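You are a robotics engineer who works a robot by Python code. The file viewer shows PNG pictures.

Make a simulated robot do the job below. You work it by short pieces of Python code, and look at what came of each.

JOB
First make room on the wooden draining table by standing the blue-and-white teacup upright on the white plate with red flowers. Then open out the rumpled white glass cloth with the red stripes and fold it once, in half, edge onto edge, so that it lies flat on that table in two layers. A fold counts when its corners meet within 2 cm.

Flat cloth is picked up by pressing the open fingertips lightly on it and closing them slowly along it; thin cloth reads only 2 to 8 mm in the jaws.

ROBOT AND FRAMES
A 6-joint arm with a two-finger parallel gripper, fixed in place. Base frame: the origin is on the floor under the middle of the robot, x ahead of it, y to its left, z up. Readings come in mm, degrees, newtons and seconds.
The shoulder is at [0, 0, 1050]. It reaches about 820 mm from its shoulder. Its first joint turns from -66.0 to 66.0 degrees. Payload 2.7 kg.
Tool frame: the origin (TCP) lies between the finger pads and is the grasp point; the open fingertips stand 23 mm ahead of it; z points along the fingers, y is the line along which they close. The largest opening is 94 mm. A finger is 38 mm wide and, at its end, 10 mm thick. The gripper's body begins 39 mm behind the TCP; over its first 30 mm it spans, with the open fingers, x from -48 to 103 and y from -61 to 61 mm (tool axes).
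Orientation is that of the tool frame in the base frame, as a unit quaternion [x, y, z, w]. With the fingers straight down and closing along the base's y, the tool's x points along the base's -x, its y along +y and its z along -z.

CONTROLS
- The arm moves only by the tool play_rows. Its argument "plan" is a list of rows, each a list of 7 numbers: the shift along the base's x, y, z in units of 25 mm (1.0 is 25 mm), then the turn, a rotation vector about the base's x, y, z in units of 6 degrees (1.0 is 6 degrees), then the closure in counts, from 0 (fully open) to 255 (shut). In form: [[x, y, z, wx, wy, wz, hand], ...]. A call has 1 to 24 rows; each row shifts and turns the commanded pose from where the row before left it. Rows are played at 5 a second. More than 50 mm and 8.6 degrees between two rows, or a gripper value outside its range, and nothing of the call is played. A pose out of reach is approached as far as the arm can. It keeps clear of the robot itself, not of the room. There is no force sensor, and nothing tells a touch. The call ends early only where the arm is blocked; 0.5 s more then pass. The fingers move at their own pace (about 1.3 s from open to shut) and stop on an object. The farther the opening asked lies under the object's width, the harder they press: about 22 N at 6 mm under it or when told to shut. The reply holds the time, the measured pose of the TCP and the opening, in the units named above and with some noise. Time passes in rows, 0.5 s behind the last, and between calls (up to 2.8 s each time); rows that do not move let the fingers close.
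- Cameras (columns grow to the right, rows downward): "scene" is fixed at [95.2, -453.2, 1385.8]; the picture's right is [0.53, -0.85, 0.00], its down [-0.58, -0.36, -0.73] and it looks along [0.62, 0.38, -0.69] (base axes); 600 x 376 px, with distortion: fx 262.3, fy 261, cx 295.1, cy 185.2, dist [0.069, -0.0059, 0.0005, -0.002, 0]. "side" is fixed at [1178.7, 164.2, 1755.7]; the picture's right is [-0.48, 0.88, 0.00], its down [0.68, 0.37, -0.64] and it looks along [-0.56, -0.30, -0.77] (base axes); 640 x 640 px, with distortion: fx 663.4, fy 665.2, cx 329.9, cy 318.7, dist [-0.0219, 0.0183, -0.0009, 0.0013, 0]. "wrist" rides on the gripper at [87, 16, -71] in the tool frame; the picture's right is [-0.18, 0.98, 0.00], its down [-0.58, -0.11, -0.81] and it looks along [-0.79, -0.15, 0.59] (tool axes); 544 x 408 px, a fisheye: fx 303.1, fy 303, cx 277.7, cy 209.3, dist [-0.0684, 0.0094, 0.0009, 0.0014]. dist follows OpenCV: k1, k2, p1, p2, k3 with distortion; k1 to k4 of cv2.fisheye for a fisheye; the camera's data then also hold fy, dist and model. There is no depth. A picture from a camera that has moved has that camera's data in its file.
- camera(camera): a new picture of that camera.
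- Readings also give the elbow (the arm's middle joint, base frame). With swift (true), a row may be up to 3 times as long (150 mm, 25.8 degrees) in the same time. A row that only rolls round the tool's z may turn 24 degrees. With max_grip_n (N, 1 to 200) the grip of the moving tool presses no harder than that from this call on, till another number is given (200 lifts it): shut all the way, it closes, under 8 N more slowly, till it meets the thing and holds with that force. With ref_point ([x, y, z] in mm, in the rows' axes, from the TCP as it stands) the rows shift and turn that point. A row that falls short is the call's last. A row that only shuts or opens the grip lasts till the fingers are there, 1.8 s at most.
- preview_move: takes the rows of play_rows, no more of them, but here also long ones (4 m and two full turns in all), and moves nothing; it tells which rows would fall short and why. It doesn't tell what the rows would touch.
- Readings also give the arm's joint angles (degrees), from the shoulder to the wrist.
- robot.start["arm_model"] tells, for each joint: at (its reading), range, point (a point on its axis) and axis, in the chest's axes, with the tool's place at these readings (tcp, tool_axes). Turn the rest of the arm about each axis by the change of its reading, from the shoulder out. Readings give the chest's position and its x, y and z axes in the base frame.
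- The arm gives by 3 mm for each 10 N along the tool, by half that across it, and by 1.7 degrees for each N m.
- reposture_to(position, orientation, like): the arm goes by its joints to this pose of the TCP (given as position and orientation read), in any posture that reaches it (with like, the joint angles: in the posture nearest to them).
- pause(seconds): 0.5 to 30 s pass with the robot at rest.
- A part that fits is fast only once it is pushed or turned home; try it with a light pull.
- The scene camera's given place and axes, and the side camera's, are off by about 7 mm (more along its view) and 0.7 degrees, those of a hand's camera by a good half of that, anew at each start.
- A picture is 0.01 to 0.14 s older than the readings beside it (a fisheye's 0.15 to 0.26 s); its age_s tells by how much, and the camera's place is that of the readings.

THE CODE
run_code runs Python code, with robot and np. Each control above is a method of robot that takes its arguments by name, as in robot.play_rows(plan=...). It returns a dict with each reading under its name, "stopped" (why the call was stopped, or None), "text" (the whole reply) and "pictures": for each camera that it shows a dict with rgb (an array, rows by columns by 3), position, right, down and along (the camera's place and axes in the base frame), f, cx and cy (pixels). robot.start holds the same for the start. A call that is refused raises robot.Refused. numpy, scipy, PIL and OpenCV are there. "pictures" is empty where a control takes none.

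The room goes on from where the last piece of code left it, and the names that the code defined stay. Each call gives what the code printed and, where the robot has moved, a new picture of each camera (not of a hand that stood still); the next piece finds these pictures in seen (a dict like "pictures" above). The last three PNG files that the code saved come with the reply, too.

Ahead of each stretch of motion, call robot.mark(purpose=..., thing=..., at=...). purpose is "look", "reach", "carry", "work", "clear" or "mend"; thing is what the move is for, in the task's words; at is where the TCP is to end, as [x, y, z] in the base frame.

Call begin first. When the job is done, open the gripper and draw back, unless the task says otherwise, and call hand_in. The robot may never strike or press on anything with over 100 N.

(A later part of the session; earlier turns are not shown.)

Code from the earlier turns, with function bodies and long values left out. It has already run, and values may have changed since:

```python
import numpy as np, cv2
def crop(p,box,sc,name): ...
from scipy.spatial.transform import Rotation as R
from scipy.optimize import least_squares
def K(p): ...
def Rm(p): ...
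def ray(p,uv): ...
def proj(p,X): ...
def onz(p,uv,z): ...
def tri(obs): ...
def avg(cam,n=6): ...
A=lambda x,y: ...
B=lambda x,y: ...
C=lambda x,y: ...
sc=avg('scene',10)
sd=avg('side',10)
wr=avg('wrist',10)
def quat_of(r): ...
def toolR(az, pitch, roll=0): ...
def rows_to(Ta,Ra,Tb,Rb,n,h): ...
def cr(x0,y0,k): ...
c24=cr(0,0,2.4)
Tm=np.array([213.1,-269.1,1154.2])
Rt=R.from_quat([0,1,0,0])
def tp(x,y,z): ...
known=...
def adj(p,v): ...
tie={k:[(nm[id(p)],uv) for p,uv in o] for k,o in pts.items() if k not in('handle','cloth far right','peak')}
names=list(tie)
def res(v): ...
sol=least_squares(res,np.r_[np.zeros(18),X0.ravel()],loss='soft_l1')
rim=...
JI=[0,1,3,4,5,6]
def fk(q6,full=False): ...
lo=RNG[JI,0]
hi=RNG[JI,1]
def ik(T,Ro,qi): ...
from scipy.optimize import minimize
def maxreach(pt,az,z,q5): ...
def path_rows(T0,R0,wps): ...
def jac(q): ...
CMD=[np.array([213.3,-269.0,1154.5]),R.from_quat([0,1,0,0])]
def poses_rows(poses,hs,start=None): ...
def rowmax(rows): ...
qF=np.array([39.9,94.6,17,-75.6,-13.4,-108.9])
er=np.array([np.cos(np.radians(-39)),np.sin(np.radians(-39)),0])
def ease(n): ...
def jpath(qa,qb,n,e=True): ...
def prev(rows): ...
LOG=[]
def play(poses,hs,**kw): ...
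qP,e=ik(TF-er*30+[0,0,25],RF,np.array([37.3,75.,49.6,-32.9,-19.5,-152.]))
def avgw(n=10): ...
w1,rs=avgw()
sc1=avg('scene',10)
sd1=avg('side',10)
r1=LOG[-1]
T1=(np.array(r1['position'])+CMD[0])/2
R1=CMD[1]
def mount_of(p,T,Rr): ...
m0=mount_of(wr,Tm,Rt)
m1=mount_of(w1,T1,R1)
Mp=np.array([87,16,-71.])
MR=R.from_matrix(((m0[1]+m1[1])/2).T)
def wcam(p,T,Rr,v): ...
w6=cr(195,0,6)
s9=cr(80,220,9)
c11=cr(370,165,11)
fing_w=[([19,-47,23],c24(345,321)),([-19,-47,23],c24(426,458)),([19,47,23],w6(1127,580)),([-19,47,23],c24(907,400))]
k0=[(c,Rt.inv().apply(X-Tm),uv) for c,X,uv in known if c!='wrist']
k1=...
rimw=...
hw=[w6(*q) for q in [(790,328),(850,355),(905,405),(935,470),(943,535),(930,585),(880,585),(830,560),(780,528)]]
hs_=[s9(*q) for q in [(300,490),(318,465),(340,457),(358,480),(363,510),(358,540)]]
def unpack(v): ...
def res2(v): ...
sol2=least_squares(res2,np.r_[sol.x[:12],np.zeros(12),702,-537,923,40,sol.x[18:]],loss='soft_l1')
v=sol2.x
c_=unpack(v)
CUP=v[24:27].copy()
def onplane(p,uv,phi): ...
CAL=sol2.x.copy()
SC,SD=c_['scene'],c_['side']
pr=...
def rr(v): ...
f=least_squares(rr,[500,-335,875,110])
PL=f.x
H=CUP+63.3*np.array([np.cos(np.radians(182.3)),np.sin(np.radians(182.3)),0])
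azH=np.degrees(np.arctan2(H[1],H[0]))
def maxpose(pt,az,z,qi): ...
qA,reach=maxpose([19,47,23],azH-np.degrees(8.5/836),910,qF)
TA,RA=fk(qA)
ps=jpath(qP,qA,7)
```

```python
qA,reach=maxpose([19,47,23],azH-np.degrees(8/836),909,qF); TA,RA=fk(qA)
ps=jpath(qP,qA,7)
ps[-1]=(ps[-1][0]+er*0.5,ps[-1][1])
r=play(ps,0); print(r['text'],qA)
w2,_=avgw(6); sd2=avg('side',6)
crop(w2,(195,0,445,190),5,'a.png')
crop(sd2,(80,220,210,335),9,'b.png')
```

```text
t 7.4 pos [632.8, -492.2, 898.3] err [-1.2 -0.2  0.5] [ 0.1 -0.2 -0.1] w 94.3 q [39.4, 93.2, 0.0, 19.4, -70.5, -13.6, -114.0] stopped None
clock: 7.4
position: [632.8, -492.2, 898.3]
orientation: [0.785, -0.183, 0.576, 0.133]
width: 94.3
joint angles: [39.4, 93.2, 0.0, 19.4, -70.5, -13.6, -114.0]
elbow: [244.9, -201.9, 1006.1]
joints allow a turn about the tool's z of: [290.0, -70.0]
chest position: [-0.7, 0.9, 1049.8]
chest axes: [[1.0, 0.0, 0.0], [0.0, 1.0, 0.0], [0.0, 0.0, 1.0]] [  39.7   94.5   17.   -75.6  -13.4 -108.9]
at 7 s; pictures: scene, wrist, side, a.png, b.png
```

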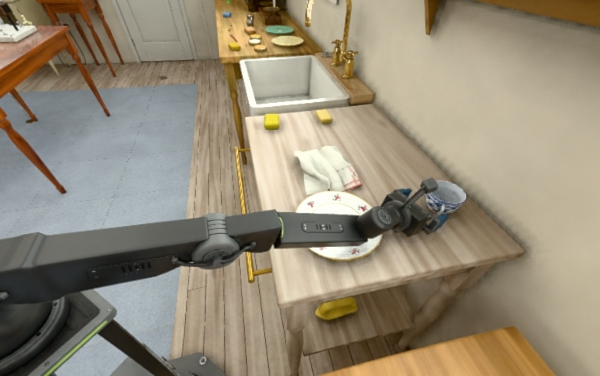

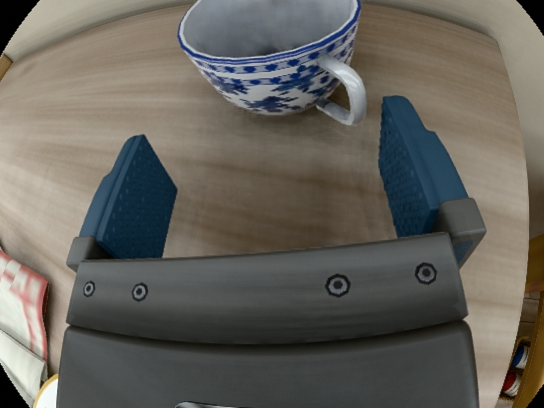

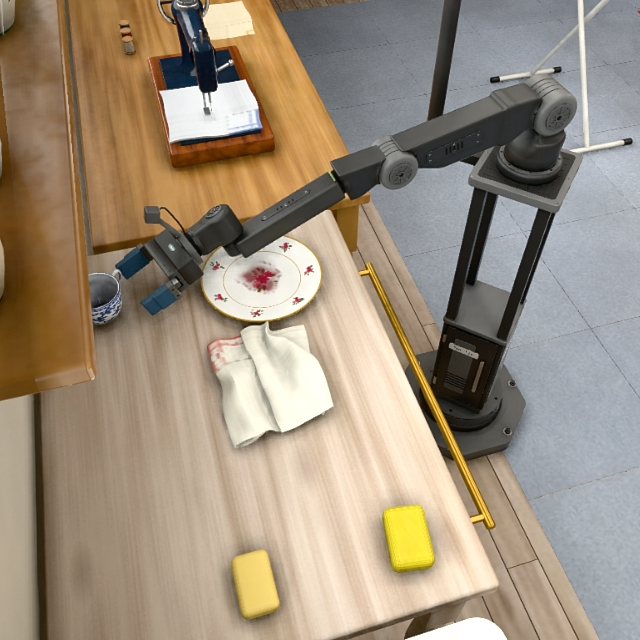

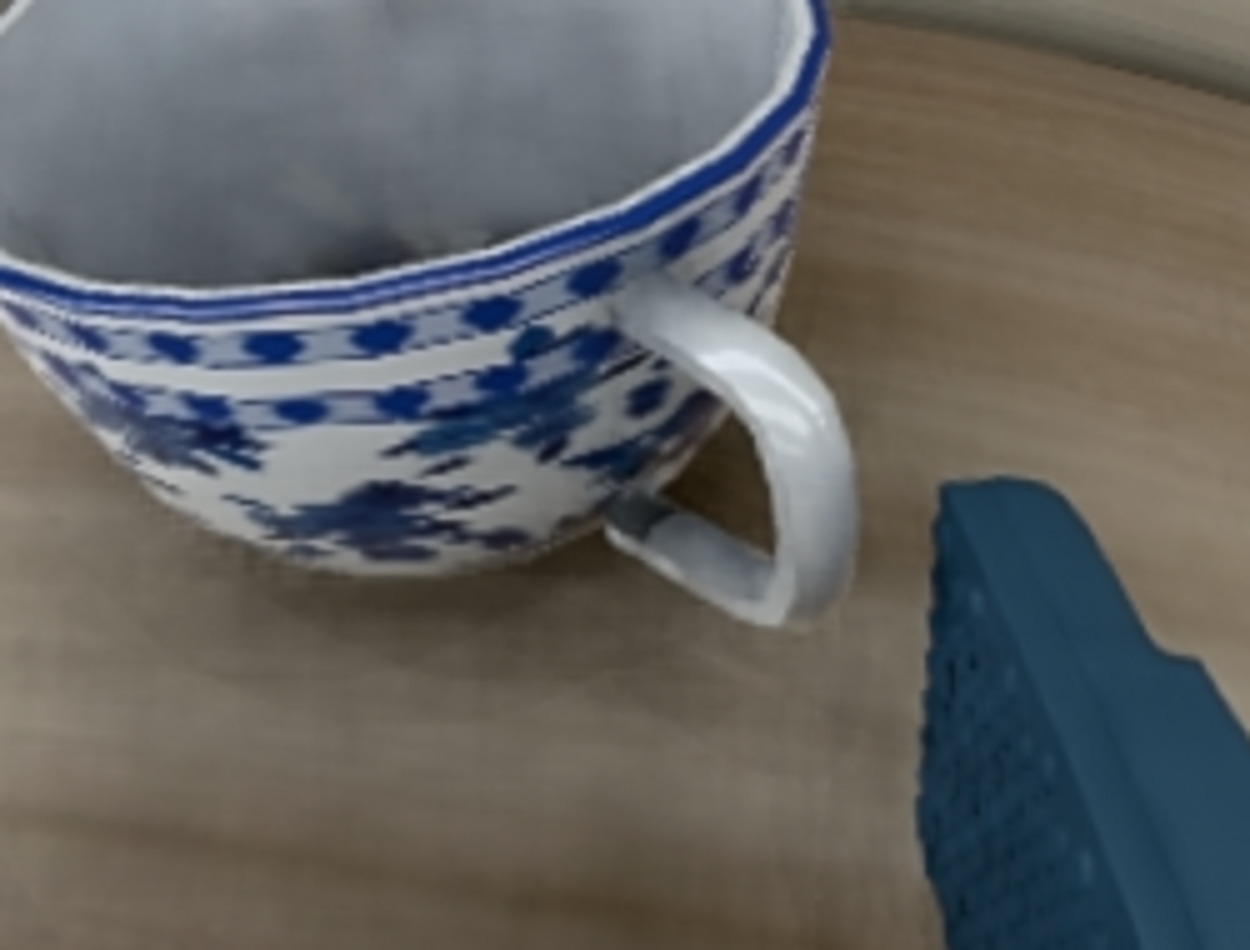

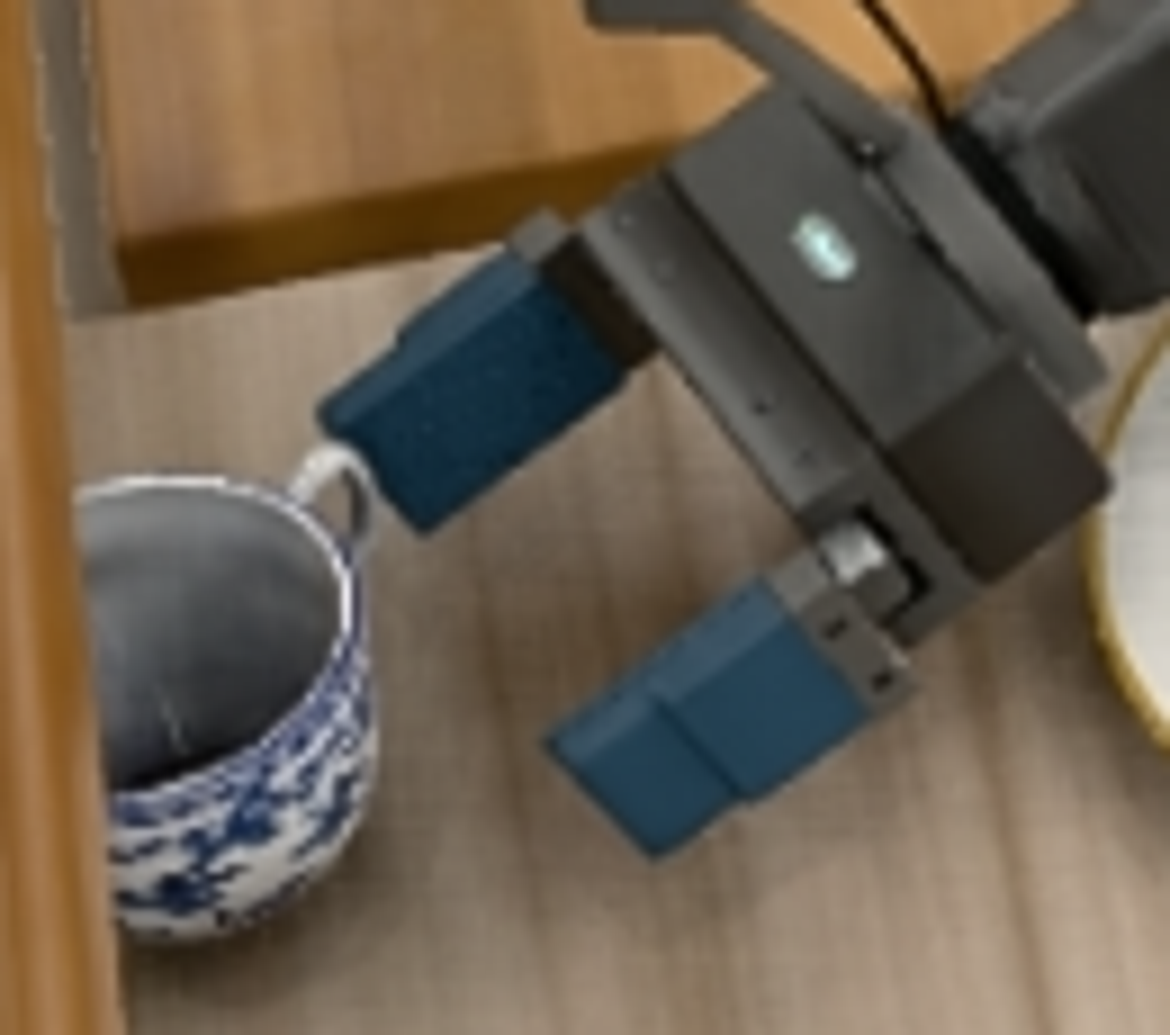

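```python
def swing(T,Rr,deg):
    z=R.from_euler('z',deg,degrees=True); return z.apply(T),z*Rr
Ta,Ra=CMD[0].copy(),CMD[1]
ps=[swing(Ta,Ra,a) for a in np.linspace(0,1.15,7)[1:]]
print(prev(poses_rows(ps,0)))
robot.mark(purpose='work',thing="blue-and-white teacup (swivel its handle into reach)",at=[float(x) for x in ps[-1][0]])
r=play(ps,0)
w3,_=avgw(6); sd3=avg('side',6)
crop(w3,(170,0,445,190),5,'a.png')
crop(sd3,(80,220,210,335),9,'b.png')
```

```text
every row is in reach
t 8.8 pos [643.9, -477.5, 897.7] err [ 0.2  1.7 -0.1] [ 0.1 -0.1 -0. ] w 94.3 q [38.3, 93.7, 0.0, 18.5, -72.0, -13.4, -112.5] stopped None
at 9 s; pictures: scene, wrist, side, a.png, b.png
```

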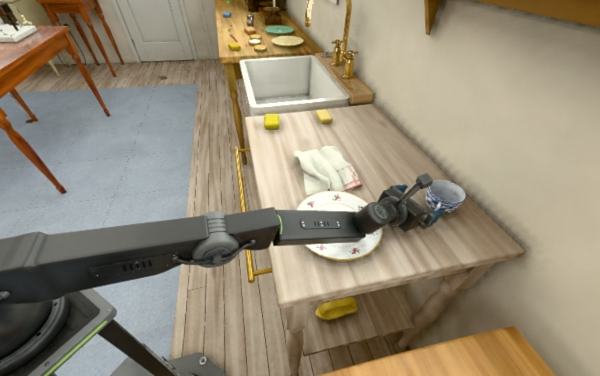

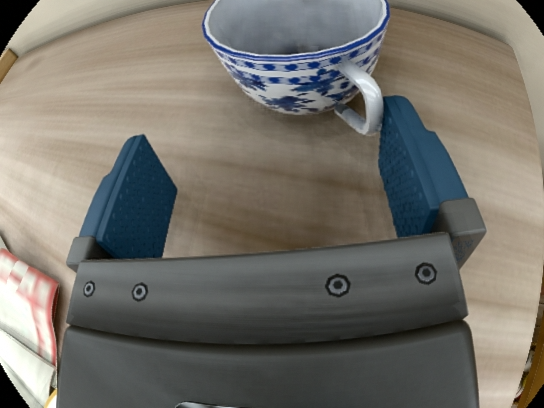

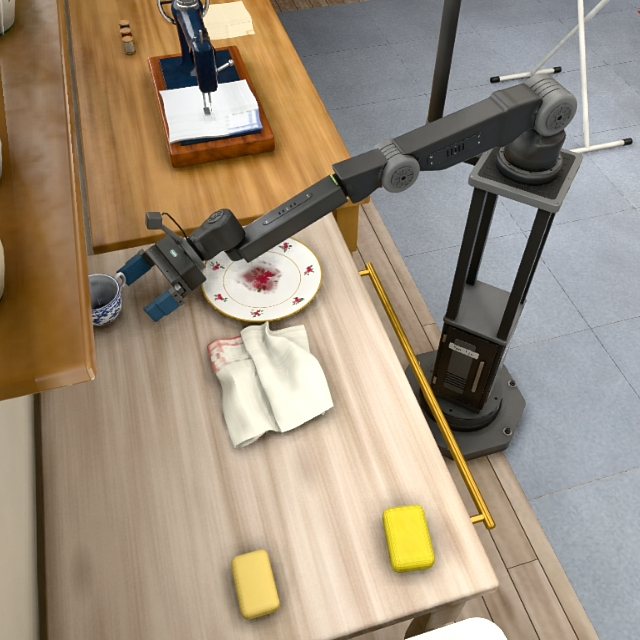

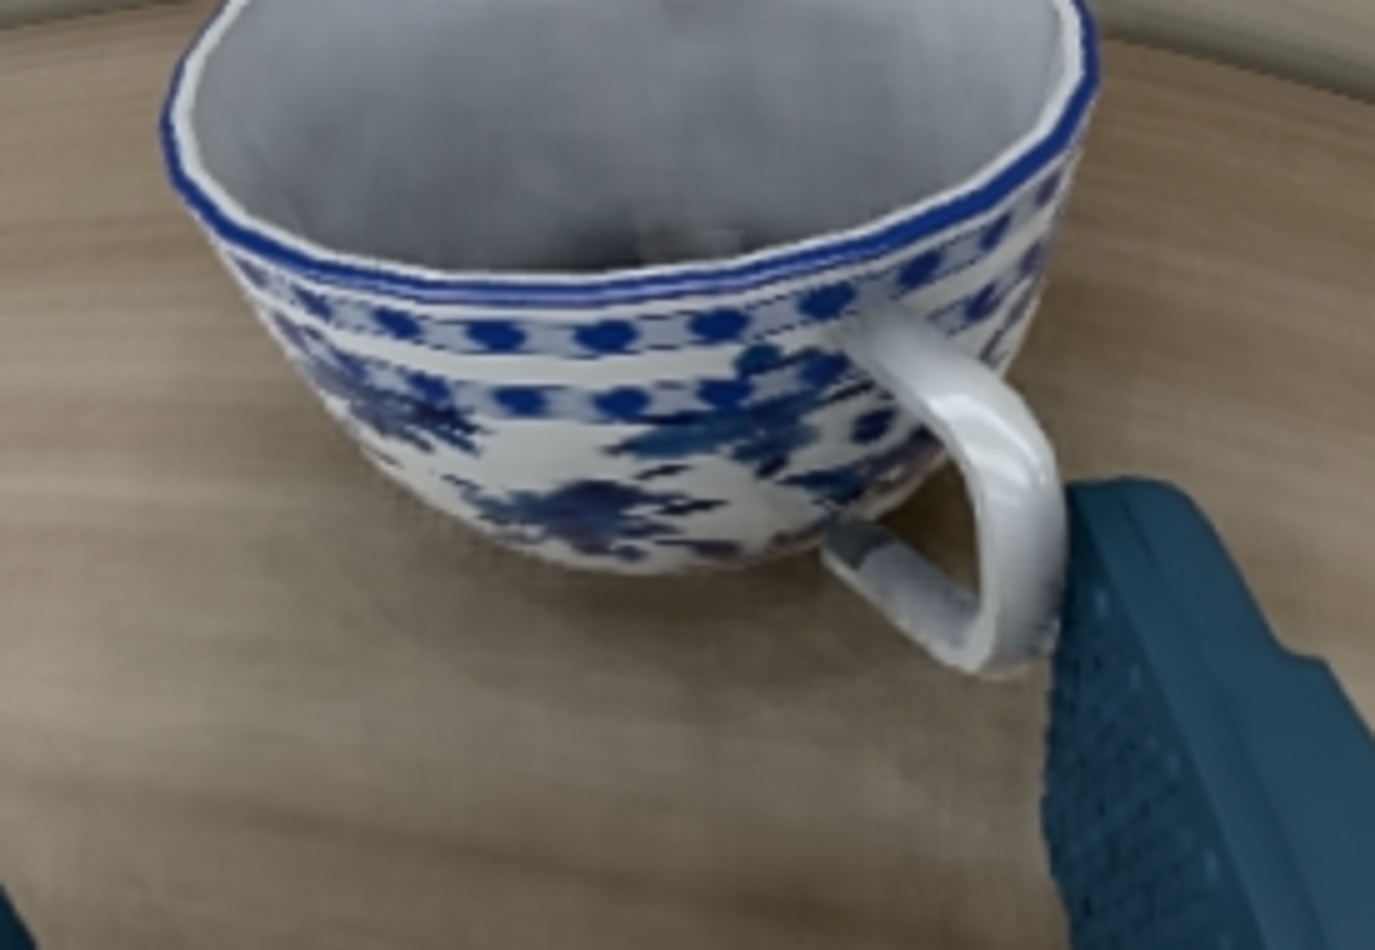

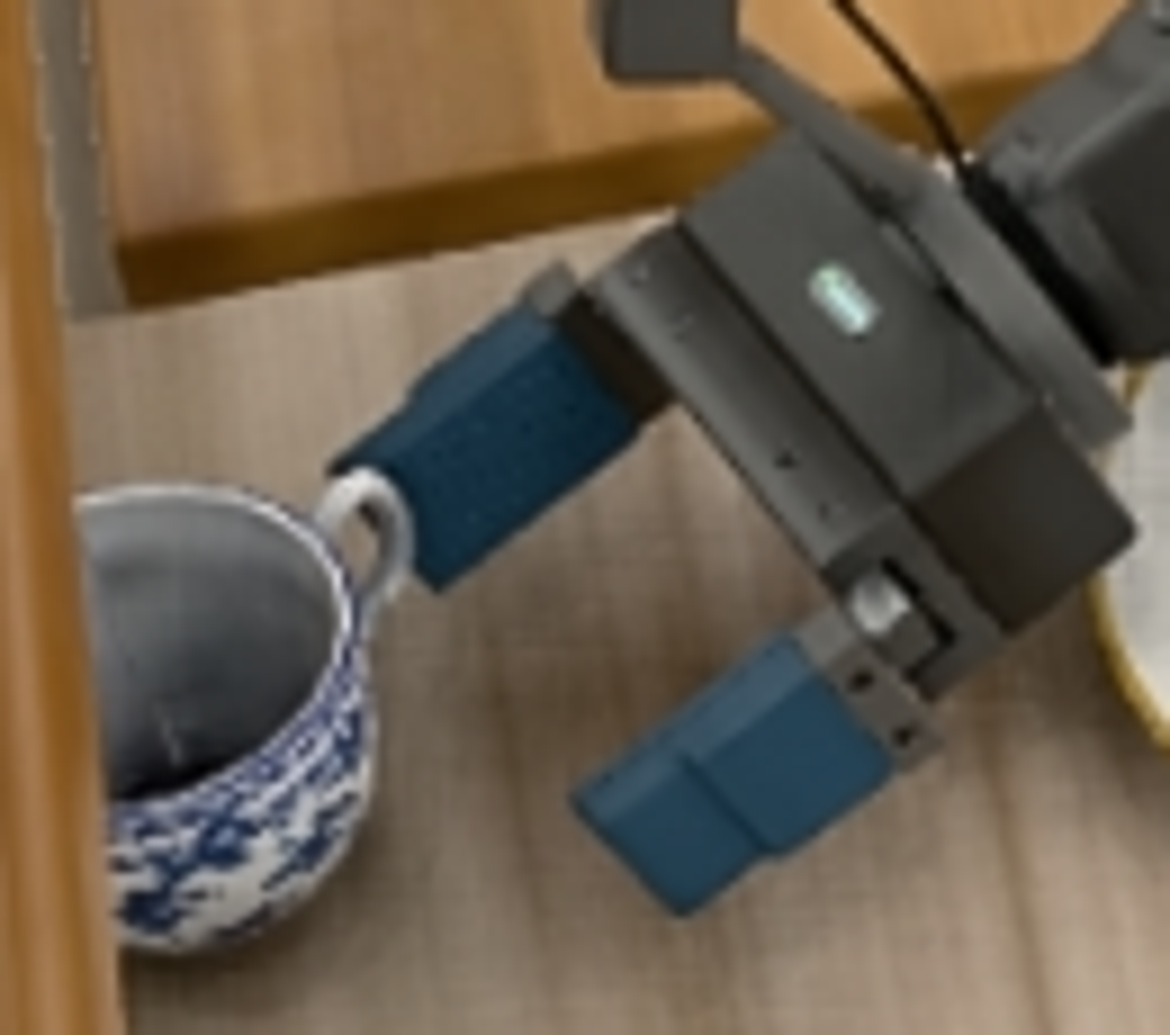

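```python
def wnow(p,T=None,Rr=None): return wcam(p,CMD[0] if T is None else T,CMD[1] if Rr is None else Rr,CAL[12:18])
W3=wnow(w3); w5=cr(170,0,5)
rim3=[w5(*q) for q in [(225,12),(180,70),(167,130),(182,190),(235,235),(320,268),(430,288),(550,292),(680,285),(800,260),(920,222),(1020,165),(1075,110),(1090,55),(1075,5)]]
def fitrim(W,uvs,z=None,r0=41.0):
    def f(v):
        P=onz(W,uvs,v[2] if z is None else z);return np.hypot(P[:,0]-v[0],P[:,1]-v[1])-r0
    o=least_squares(f,[703,-535,922.]);return o.x,np.abs(o.fun).max()
print(fitrim(W3,rim3),fitrim(W3,rim3,921.8),CUP)
C3=fitrim(W3,rim3,921.8)[0]; C3[2]=921.8
azC=np.degrees(np.arctan2(C3[1],C3[0])); print(azC,np.hypot(*C3[:2]),CMD[1].inv().apply(C3-CMD[0]))
qA2=qA-[1.15,0,0,0,0,0]
# farthest pinch whose centre plane passes through the cup's axis, heading 6 deg left of radial
hd=azC+6; dh=np.array([np.cos(np.radians(hd)),np.sin(np.radians(hd)),0]); yh=np.array([dh[1],-dh[0],0])
Pc=lambda q:fk(q)[0]+fk(q)[1].apply([19,0,23])
cons=[{'type':'eq','fun':lambda q:(Pc(q)-C3)@yh},{'type':'eq','fun':lambda q:Pc(q)[2]-913},{'type':'eq','fun':lambda q:fk(q)[1].apply([0,1,0])[2]*100},{'type':'eq','fun':lambda q:fk(q)[1].apply([0,1,0])@dh*100}]
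o=minimize(lambda q:-Pc(q)@dh,qA2,constraints=cons,bounds=list(zip(lo,hi)),method='SLSQP',options={'maxiter':300});qB=o.x;TB,RB=fk(qB)
print(qB,TB,Pc(qB),(C3-Pc(qB))@dh,RB.apply([0,0,100]))
ps=jpath(qA2,qB,8,False)+[(TB,RB)]*2; hs=list(np.linspace(0,232,11)[1:])
for (t,r),h in zip(ps,hs):
    w=94.3*(1-h/255);c=t+r.apply([19,w/2,23]);d=c-C3;print(round(w),c,'rho',round(np.hypot(d[0],d[1]),1),'phi',round(np.degrees(np.arctan2(d[1],d[0]))%360,1),'boxgap',round(min(np.hypot(*((t+r.apply([-48,y,-80]))[:2]-PL[:2])) for y in(-15,15))-PL[3],1),round((t+r.apply([-48,0,-80]))[2],1))
print(prev(poses_rows(ps,hs)))
```

```text
(array([ 707.6, -531.6,  921.3]), np.float64(0.6255182347552477)) (array([ 707.2, -531.4,  922. ]), np.float64(0.9512954708928802)) [ 703.2 -534.8  921.8]
-36.925478658383916 884.6021189010673 [46.9 20.6 68.6]
[  38.2   94.3   16.1  -76.7   -7.1 -105.7] [ 638.5 -490.3  902.3] [ 662.4 -504.6  913. ] 52.19732015156413 [ 81.3 -48.7 -31.9]
86 [ 649.2 -530.9  909.4] rho 58.0 phi 179.5 boxgap 7.8 877.0
77 [ 649.9 -528.6  909.8] rho 57.3 phi 177.2 boxgap 8.2 877.8
69 [ 650.7 -526.4  910.3] rho 56.7 phi 174.9 boxgap 8.6 878.5
60 [ 651.6 -524.2  910.8] rho 56.1 phi 172.5 boxgap 9.0 879.3
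51 [ 652.5 -522.   911.3] rho 55.4 phi 170.2 boxgap 9.5 880.0
43 [ 653.6 -519.8  911.9] rho 54.9 phi 167.8 boxgap 9.9 880.8
34 [ 654.6 -517.7  912.4] rho 54.3 phi 165.3 boxgap 10.3 881.6
26 [ 655.8 -515.6  913. ] rho 53.8 phi 162.9 boxgap 10.7 882.4
17 [ 658. -512.  913.] rho 52.9 phi 158.4 boxgap 10.7 882.4
9 [ 660.2 -508.3  913. ] rho 52.4 phi 153.7 boxgap 10.7 882.4
every row is in reach
at 9 s; pictures: scene, wrist, side
```

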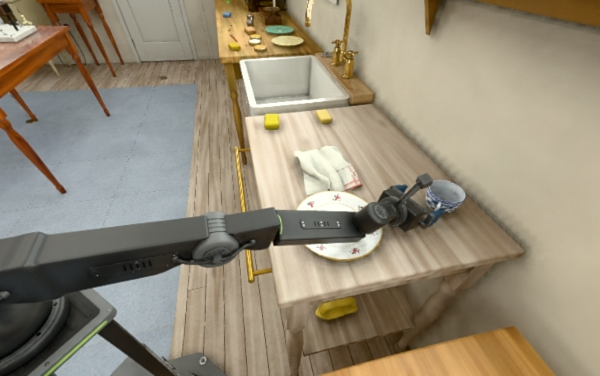

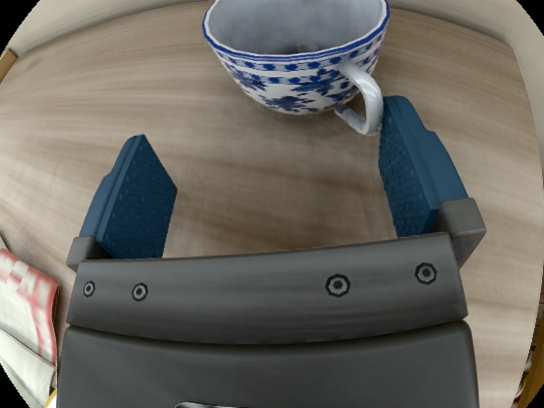

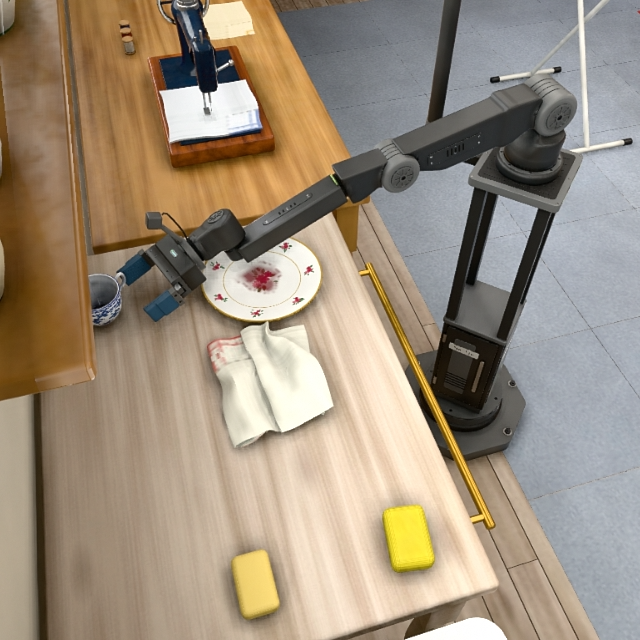

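```python
C3=C3-yh*4
o=minimize(lambda q:-Pc(q)@dh,qA2,constraints=cons,bounds=list(zip(lo,hi)),method='SLSQP',options={'maxiter':300});qB=o.x;TB,RB=fk(qB)
TB=TB+er*0.5
ps=[(t+er*.5,r) for t,r in jpath(qA2,qB,9,False)]+[(TB,RB)]*3; hs=list(np.linspace(0,232,12)[1:])+[255]
print(qB,prev(poses_rows(ps,hs)))
robot.mark(purpose='reach',thing="blue-and-white teacup (pinch its handle)",at=[float(x) for x in TB])
r=play(ps,hs)
w4,_=avgw(6); sd4=avg('side',6)
crop(w4,(150,0,425,210),5,'a.png')
crop(sd4,(80,220,210,335),9,'b.png')
```

```text
[  37.9   94.3   16.1  -77.    -6.7 -105.3] every row is in reach
t 12.3 pos [639.8, -487.5, 903.4] err [-1.6 -0.   1. ] [-0.1  0.1  0. ] w 5.6 q [37.6, 93.8, 0.0, 16.8, -73.4, -6.5, -109.0] stopped None
at 12 s; pictures: scene, wrist, side, a.png, b.png
```

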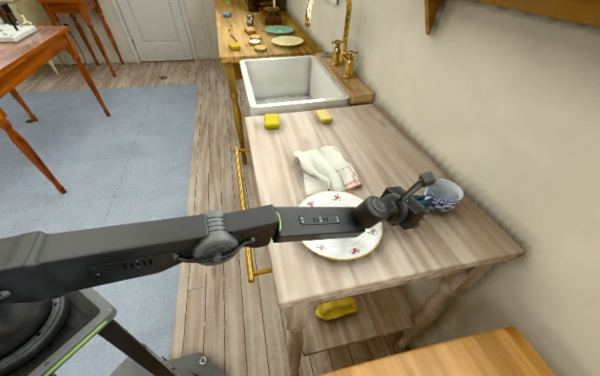

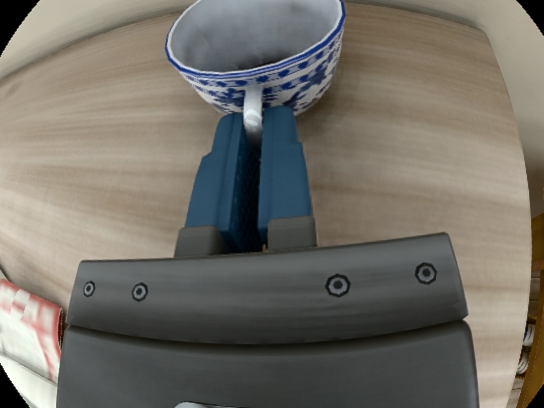

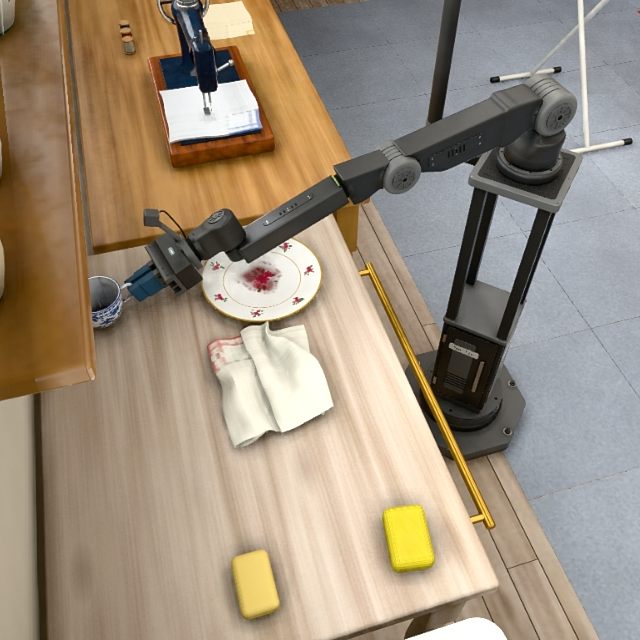

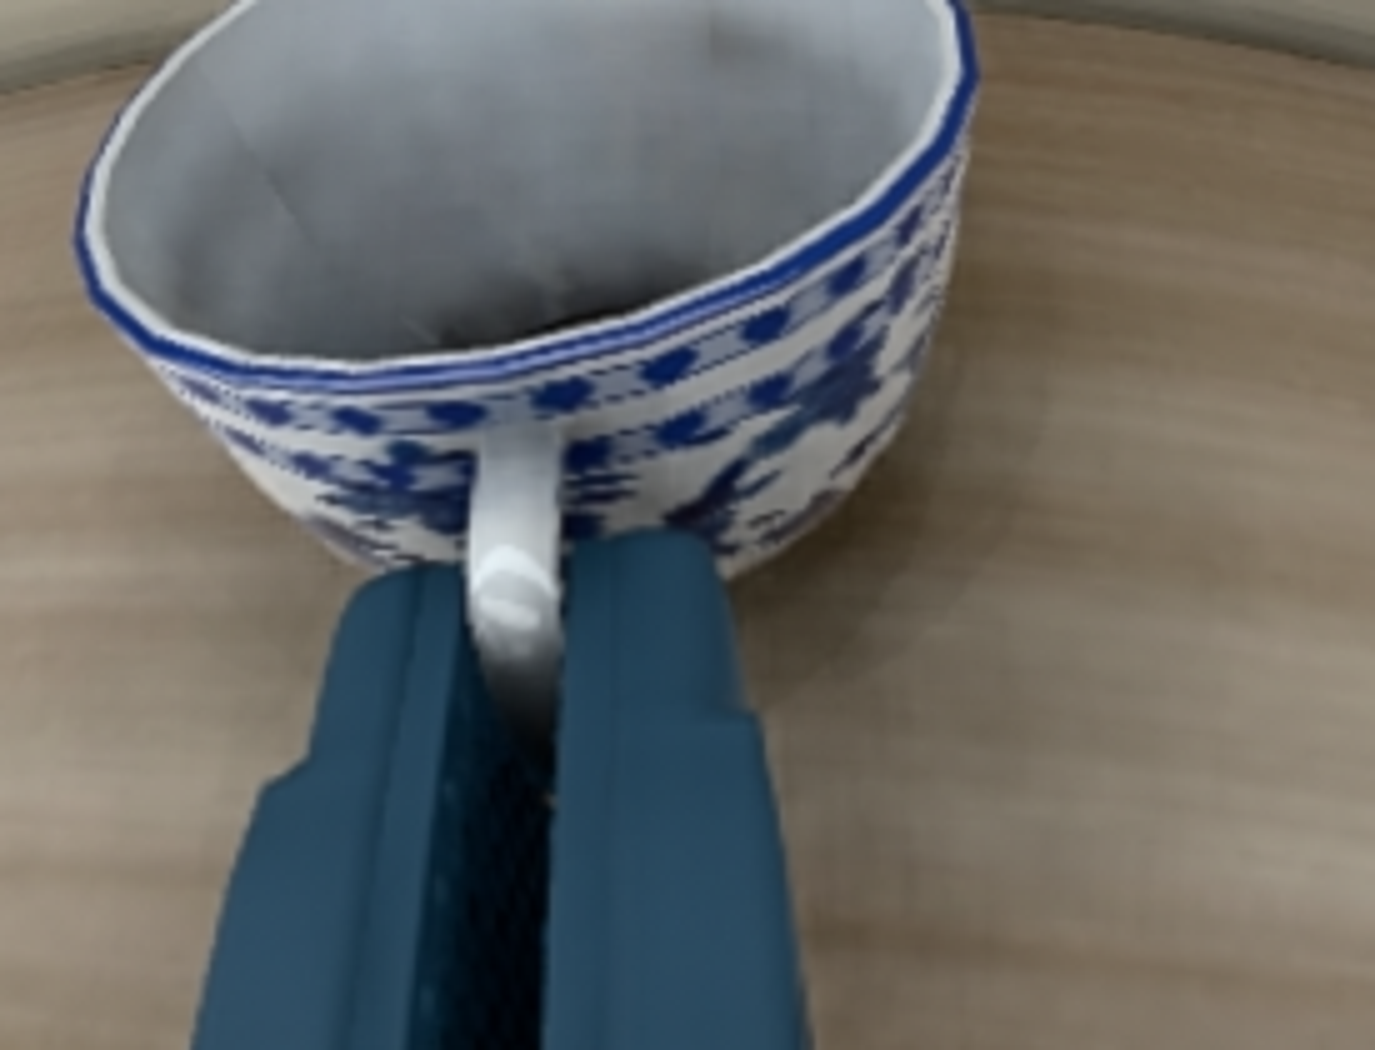

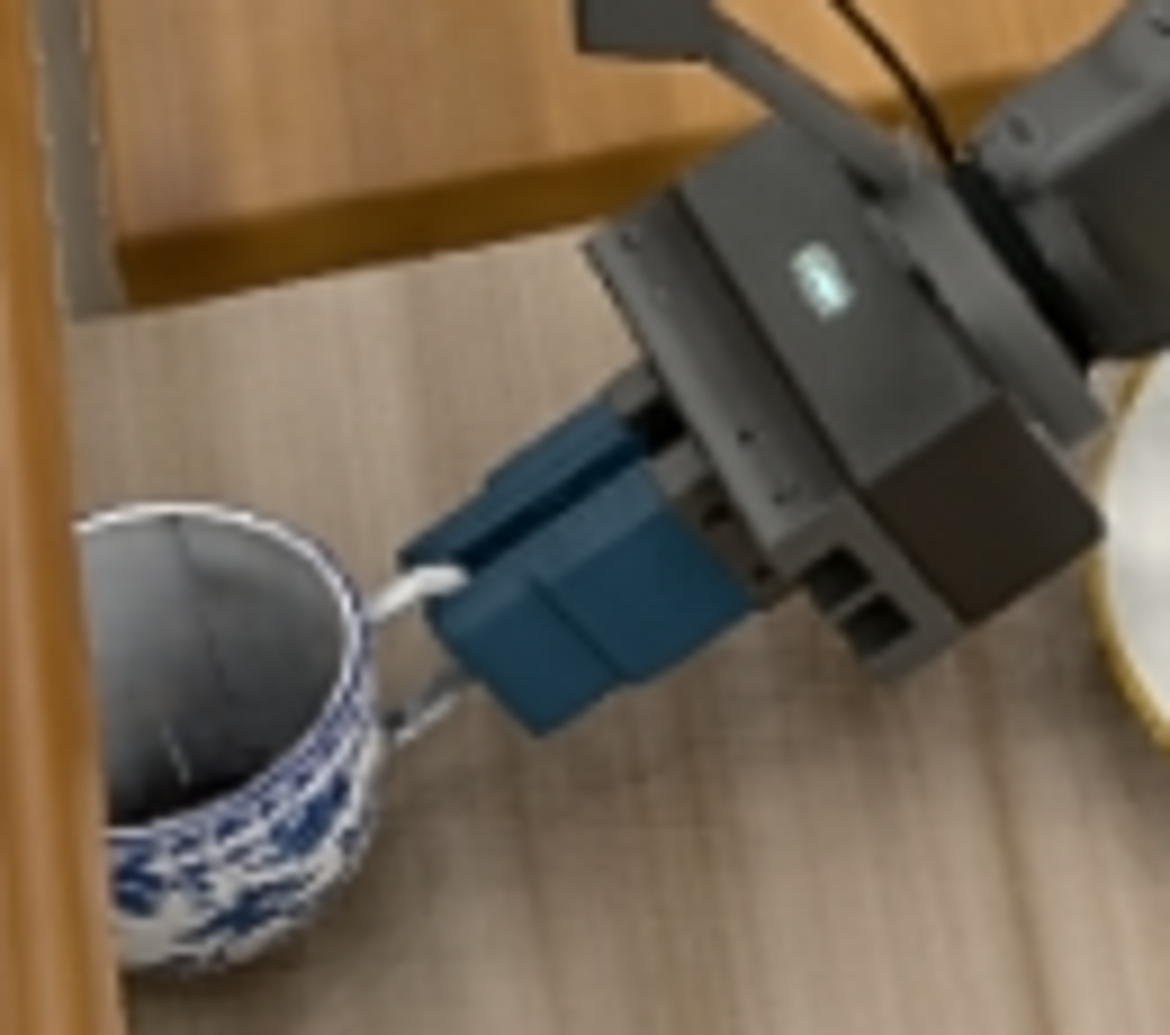

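```python
def lin(Tb,Rb,n,e=True,start=None):
    Ta,Ra=start or CMD; w=(Rb*Ra.inv()).as_rotvec()
    return [(Ta+(np.array(Tb,float)-Ta)*a,R.from_rotvec(w*a)*Ra) for a in (ease(n) if e else np.arange(1,n+1)/n)]
def ikpath(ps,q):
    out=[]
    for t,r in ps:
        q,e=ik(t,r,q);out.append((q,e,np.linalg.det(jac(q))))
    return out
ps=lin(TB-dh*6+[0,0,15],RB,6)
print(prev(poses_rows(ps,255)))
robot.mark(purpose='carry',thing="blue-and-white teacup",at=[440.,-300.,912.])
r=play(ps,255)
w5_,_=avgw(6); sd5=avg('side',6)
crop(w5_,(150,0,425,210),5,'a.png')
crop(sd5,(80,220,210,335),9,'b.png')
```

```text
every row is in reach
t 13.8 pos [637.8, -483.8, 917.9] err [1.6 0.6 0.5] [-0.2  0.2 -0. ] w 5.6 q [35.4, 84.7, 0.0, 29.6, -38.0, -6.8, -143.8] stopped None
at 14 s; pictures: scene, wrist, side, a.png, b.png
```

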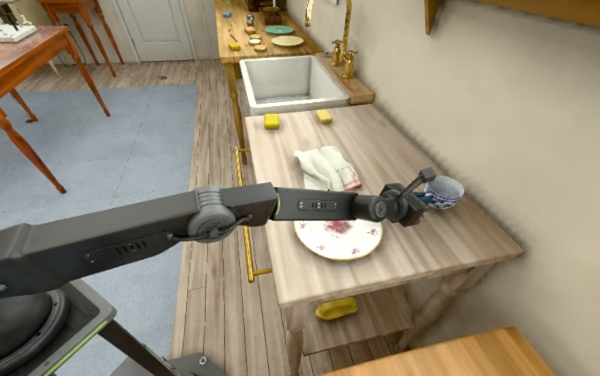

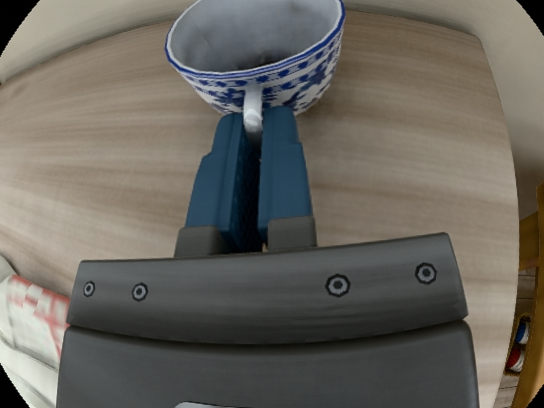

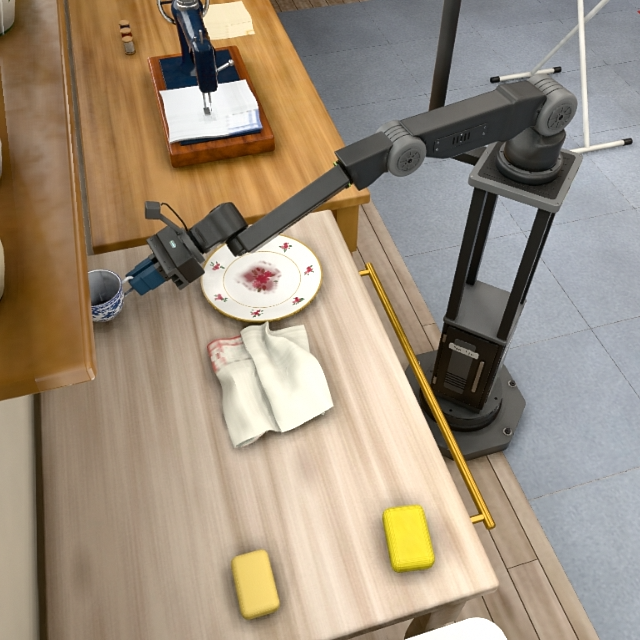

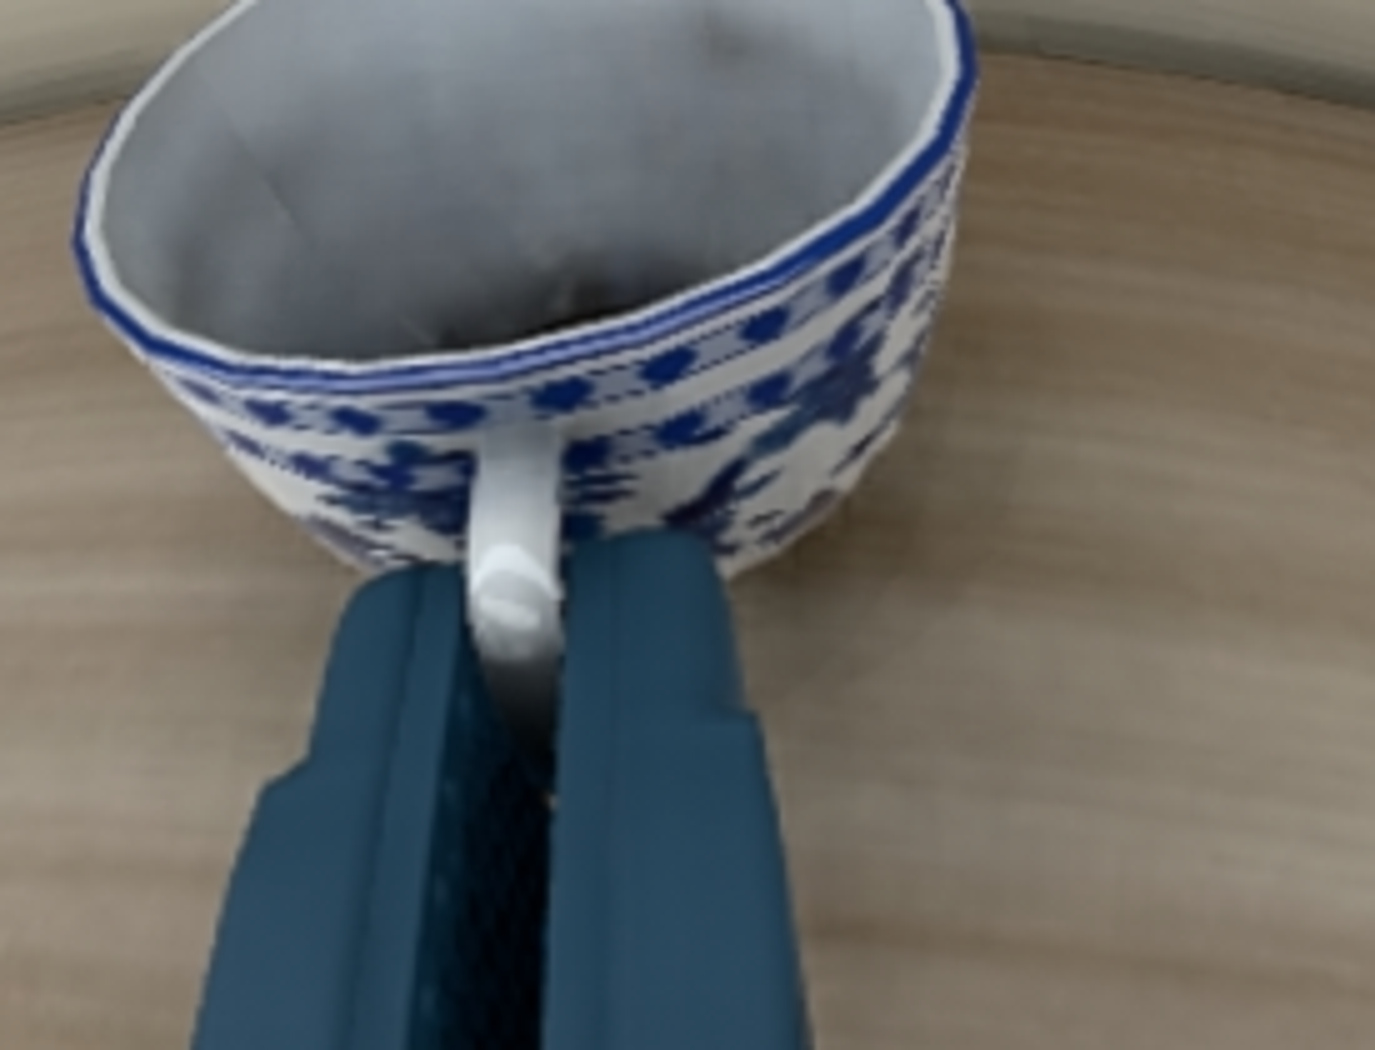

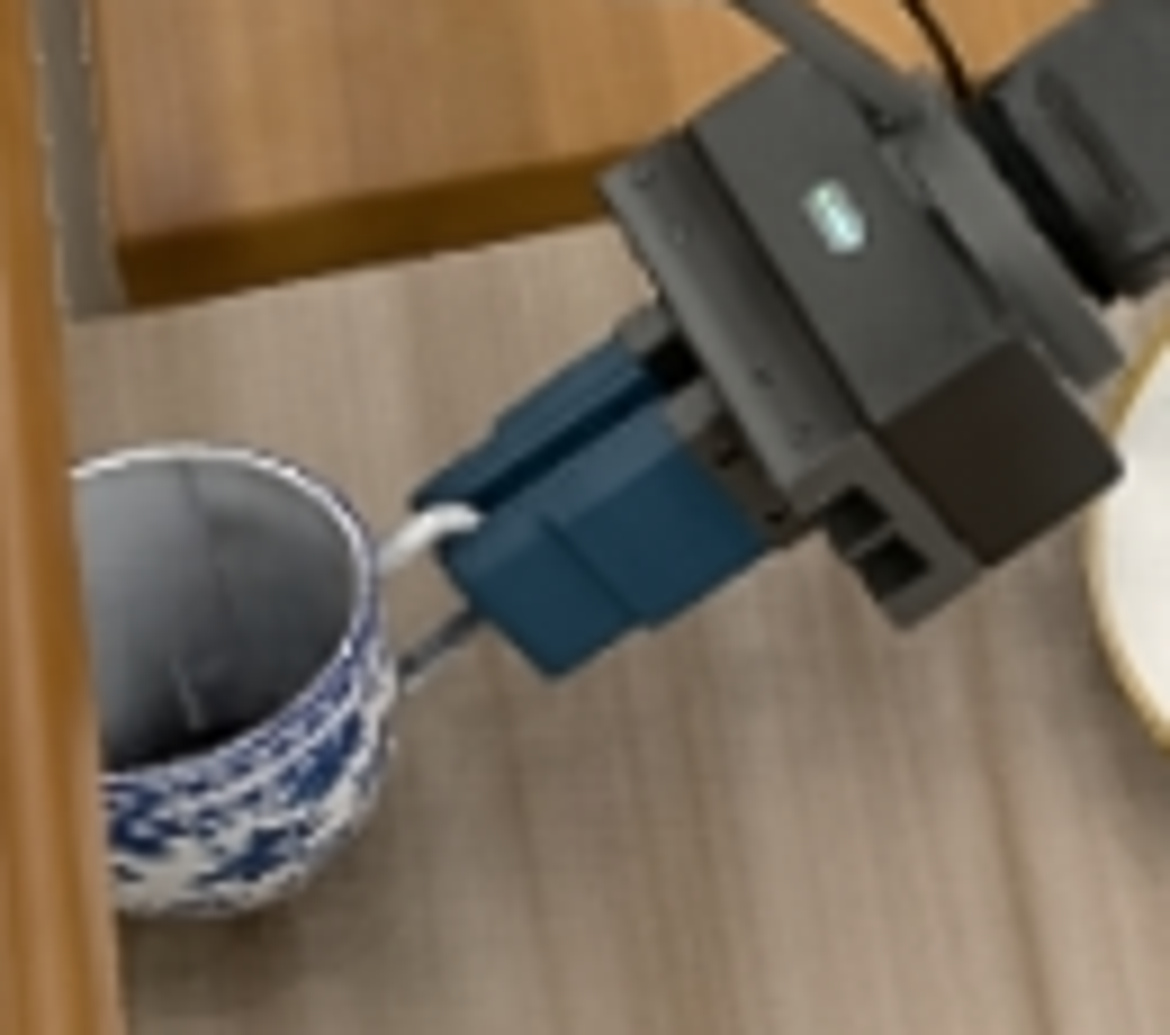

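```python
w5c=cr(150,0,5)
rim5=[w5c(*q) for q in [(240,8),(180,62),(122,125),(88,190),(78,245),(95,298),(155,348),(245,372),(350,380),(470,370),(610,338),(740,288),(860,220),(935,150),(968,80),(958,15)]]
rs5=[s9(*q) for q in [(75,472),(120,455),(180,449),(250,456),(310,485),(352,530),(368,585),(350,645),(300,705),(230,745),(160,768),(110,778)]]
sc5=avg('scene',8); crop(sc5,(400,165,480,225),14,'a.png')
W5=wnow(w5_)
def circ(v):
    n=np.array([v[3],v[4],1.]);n/=np.linalg.norm(n);r=[]
    for cam,uvs,r0,sg in((W5,rim5,41.2,.5),(SD,rs5,40.2,1.)):
        d=ray(cam,uvs);t=((v[:3]-cam['position'])@n)/(d@n);P=cam['position']+d*t[:,None]
        r+=list((np.linalg.norm(P-v[:3],axis=1)-r0)/sg)
    return r
o=least_squares(circ,[705,-525,937,0,0]);print(o.x[:3],np.degrees(o.x[3:]),np.array(o.fun))
nC=np.array([o.x[3],o.x[4],1.]);nC/=np.linalg.norm(nC)
print('tilt along heading',np.degrees(nC@dh),'to right',np.degrees(nC@yh))
cupT=CMD[1].inv().apply(o.x[:3]-CMD[0]); cupN=CMD[1].inv().apply(nC);print(cupT)
# plate floor height from the inner gold ring
ir={'side':[B(*q) for q in [(655,320),(680,255),(740,218),(815,205),(890,220),(945,260),(962,310),(935,375),(870,418),(790,430),(715,412),(670,370)]],
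'wrist':[C(*q) for q in [(309,270),(335,215),(400,175),(475,165),(555,180),(615,225),(637,280),(610,340),(550,378),(475,391),(400,375),(335,335)]]}
def rr(v):
    r=[]
    for c in ir:
        P=onz(c_[c],ir[c],v[2]); r+=list(np.hypot(P[:,0]-v[0],P[:,1]-v[1])-v[3])
    return r
f=least_squares(rr,[500,-335,870,70]); print('ring',f.x,np.array(f.fun))
crop(sd,(215,245,310,315),12,'b.png'); crop(wr,(225,140,310,200),13,'c.png')
```

```text
[ 705.1 -525.8  935.6] [ 1.  -0.2] [ 1.2 -1.1 -0.   0.3  0.7  0.4 -0.3 -1.1 -0.8 -0.3 -0.1 -0.2  0.2  0.9  1.5  1.5 -0.9  0.1 -0.2 -0.1 -0.3  0.4  1.6  1.8  1.8  0.7  0.3  0.9]
tilt along heading 0.8988497101672641 to right -0.35872561350693516
[43.1  0.2 70.3]
ring [ 501.2 -332.6  866.6   70. ] [-0.2  2.1  1.  -0.  -0.6  0.  -0.2 -0.4  0.1  0.2  0.7 -0.6 -0.3 -0.3 -0.  -0.3  0.5 -0.2  0.4 -0.2  0.3  0.8 -1.8 -1. ]
at 14 s; pictures: a.png, b.png, c.png
```

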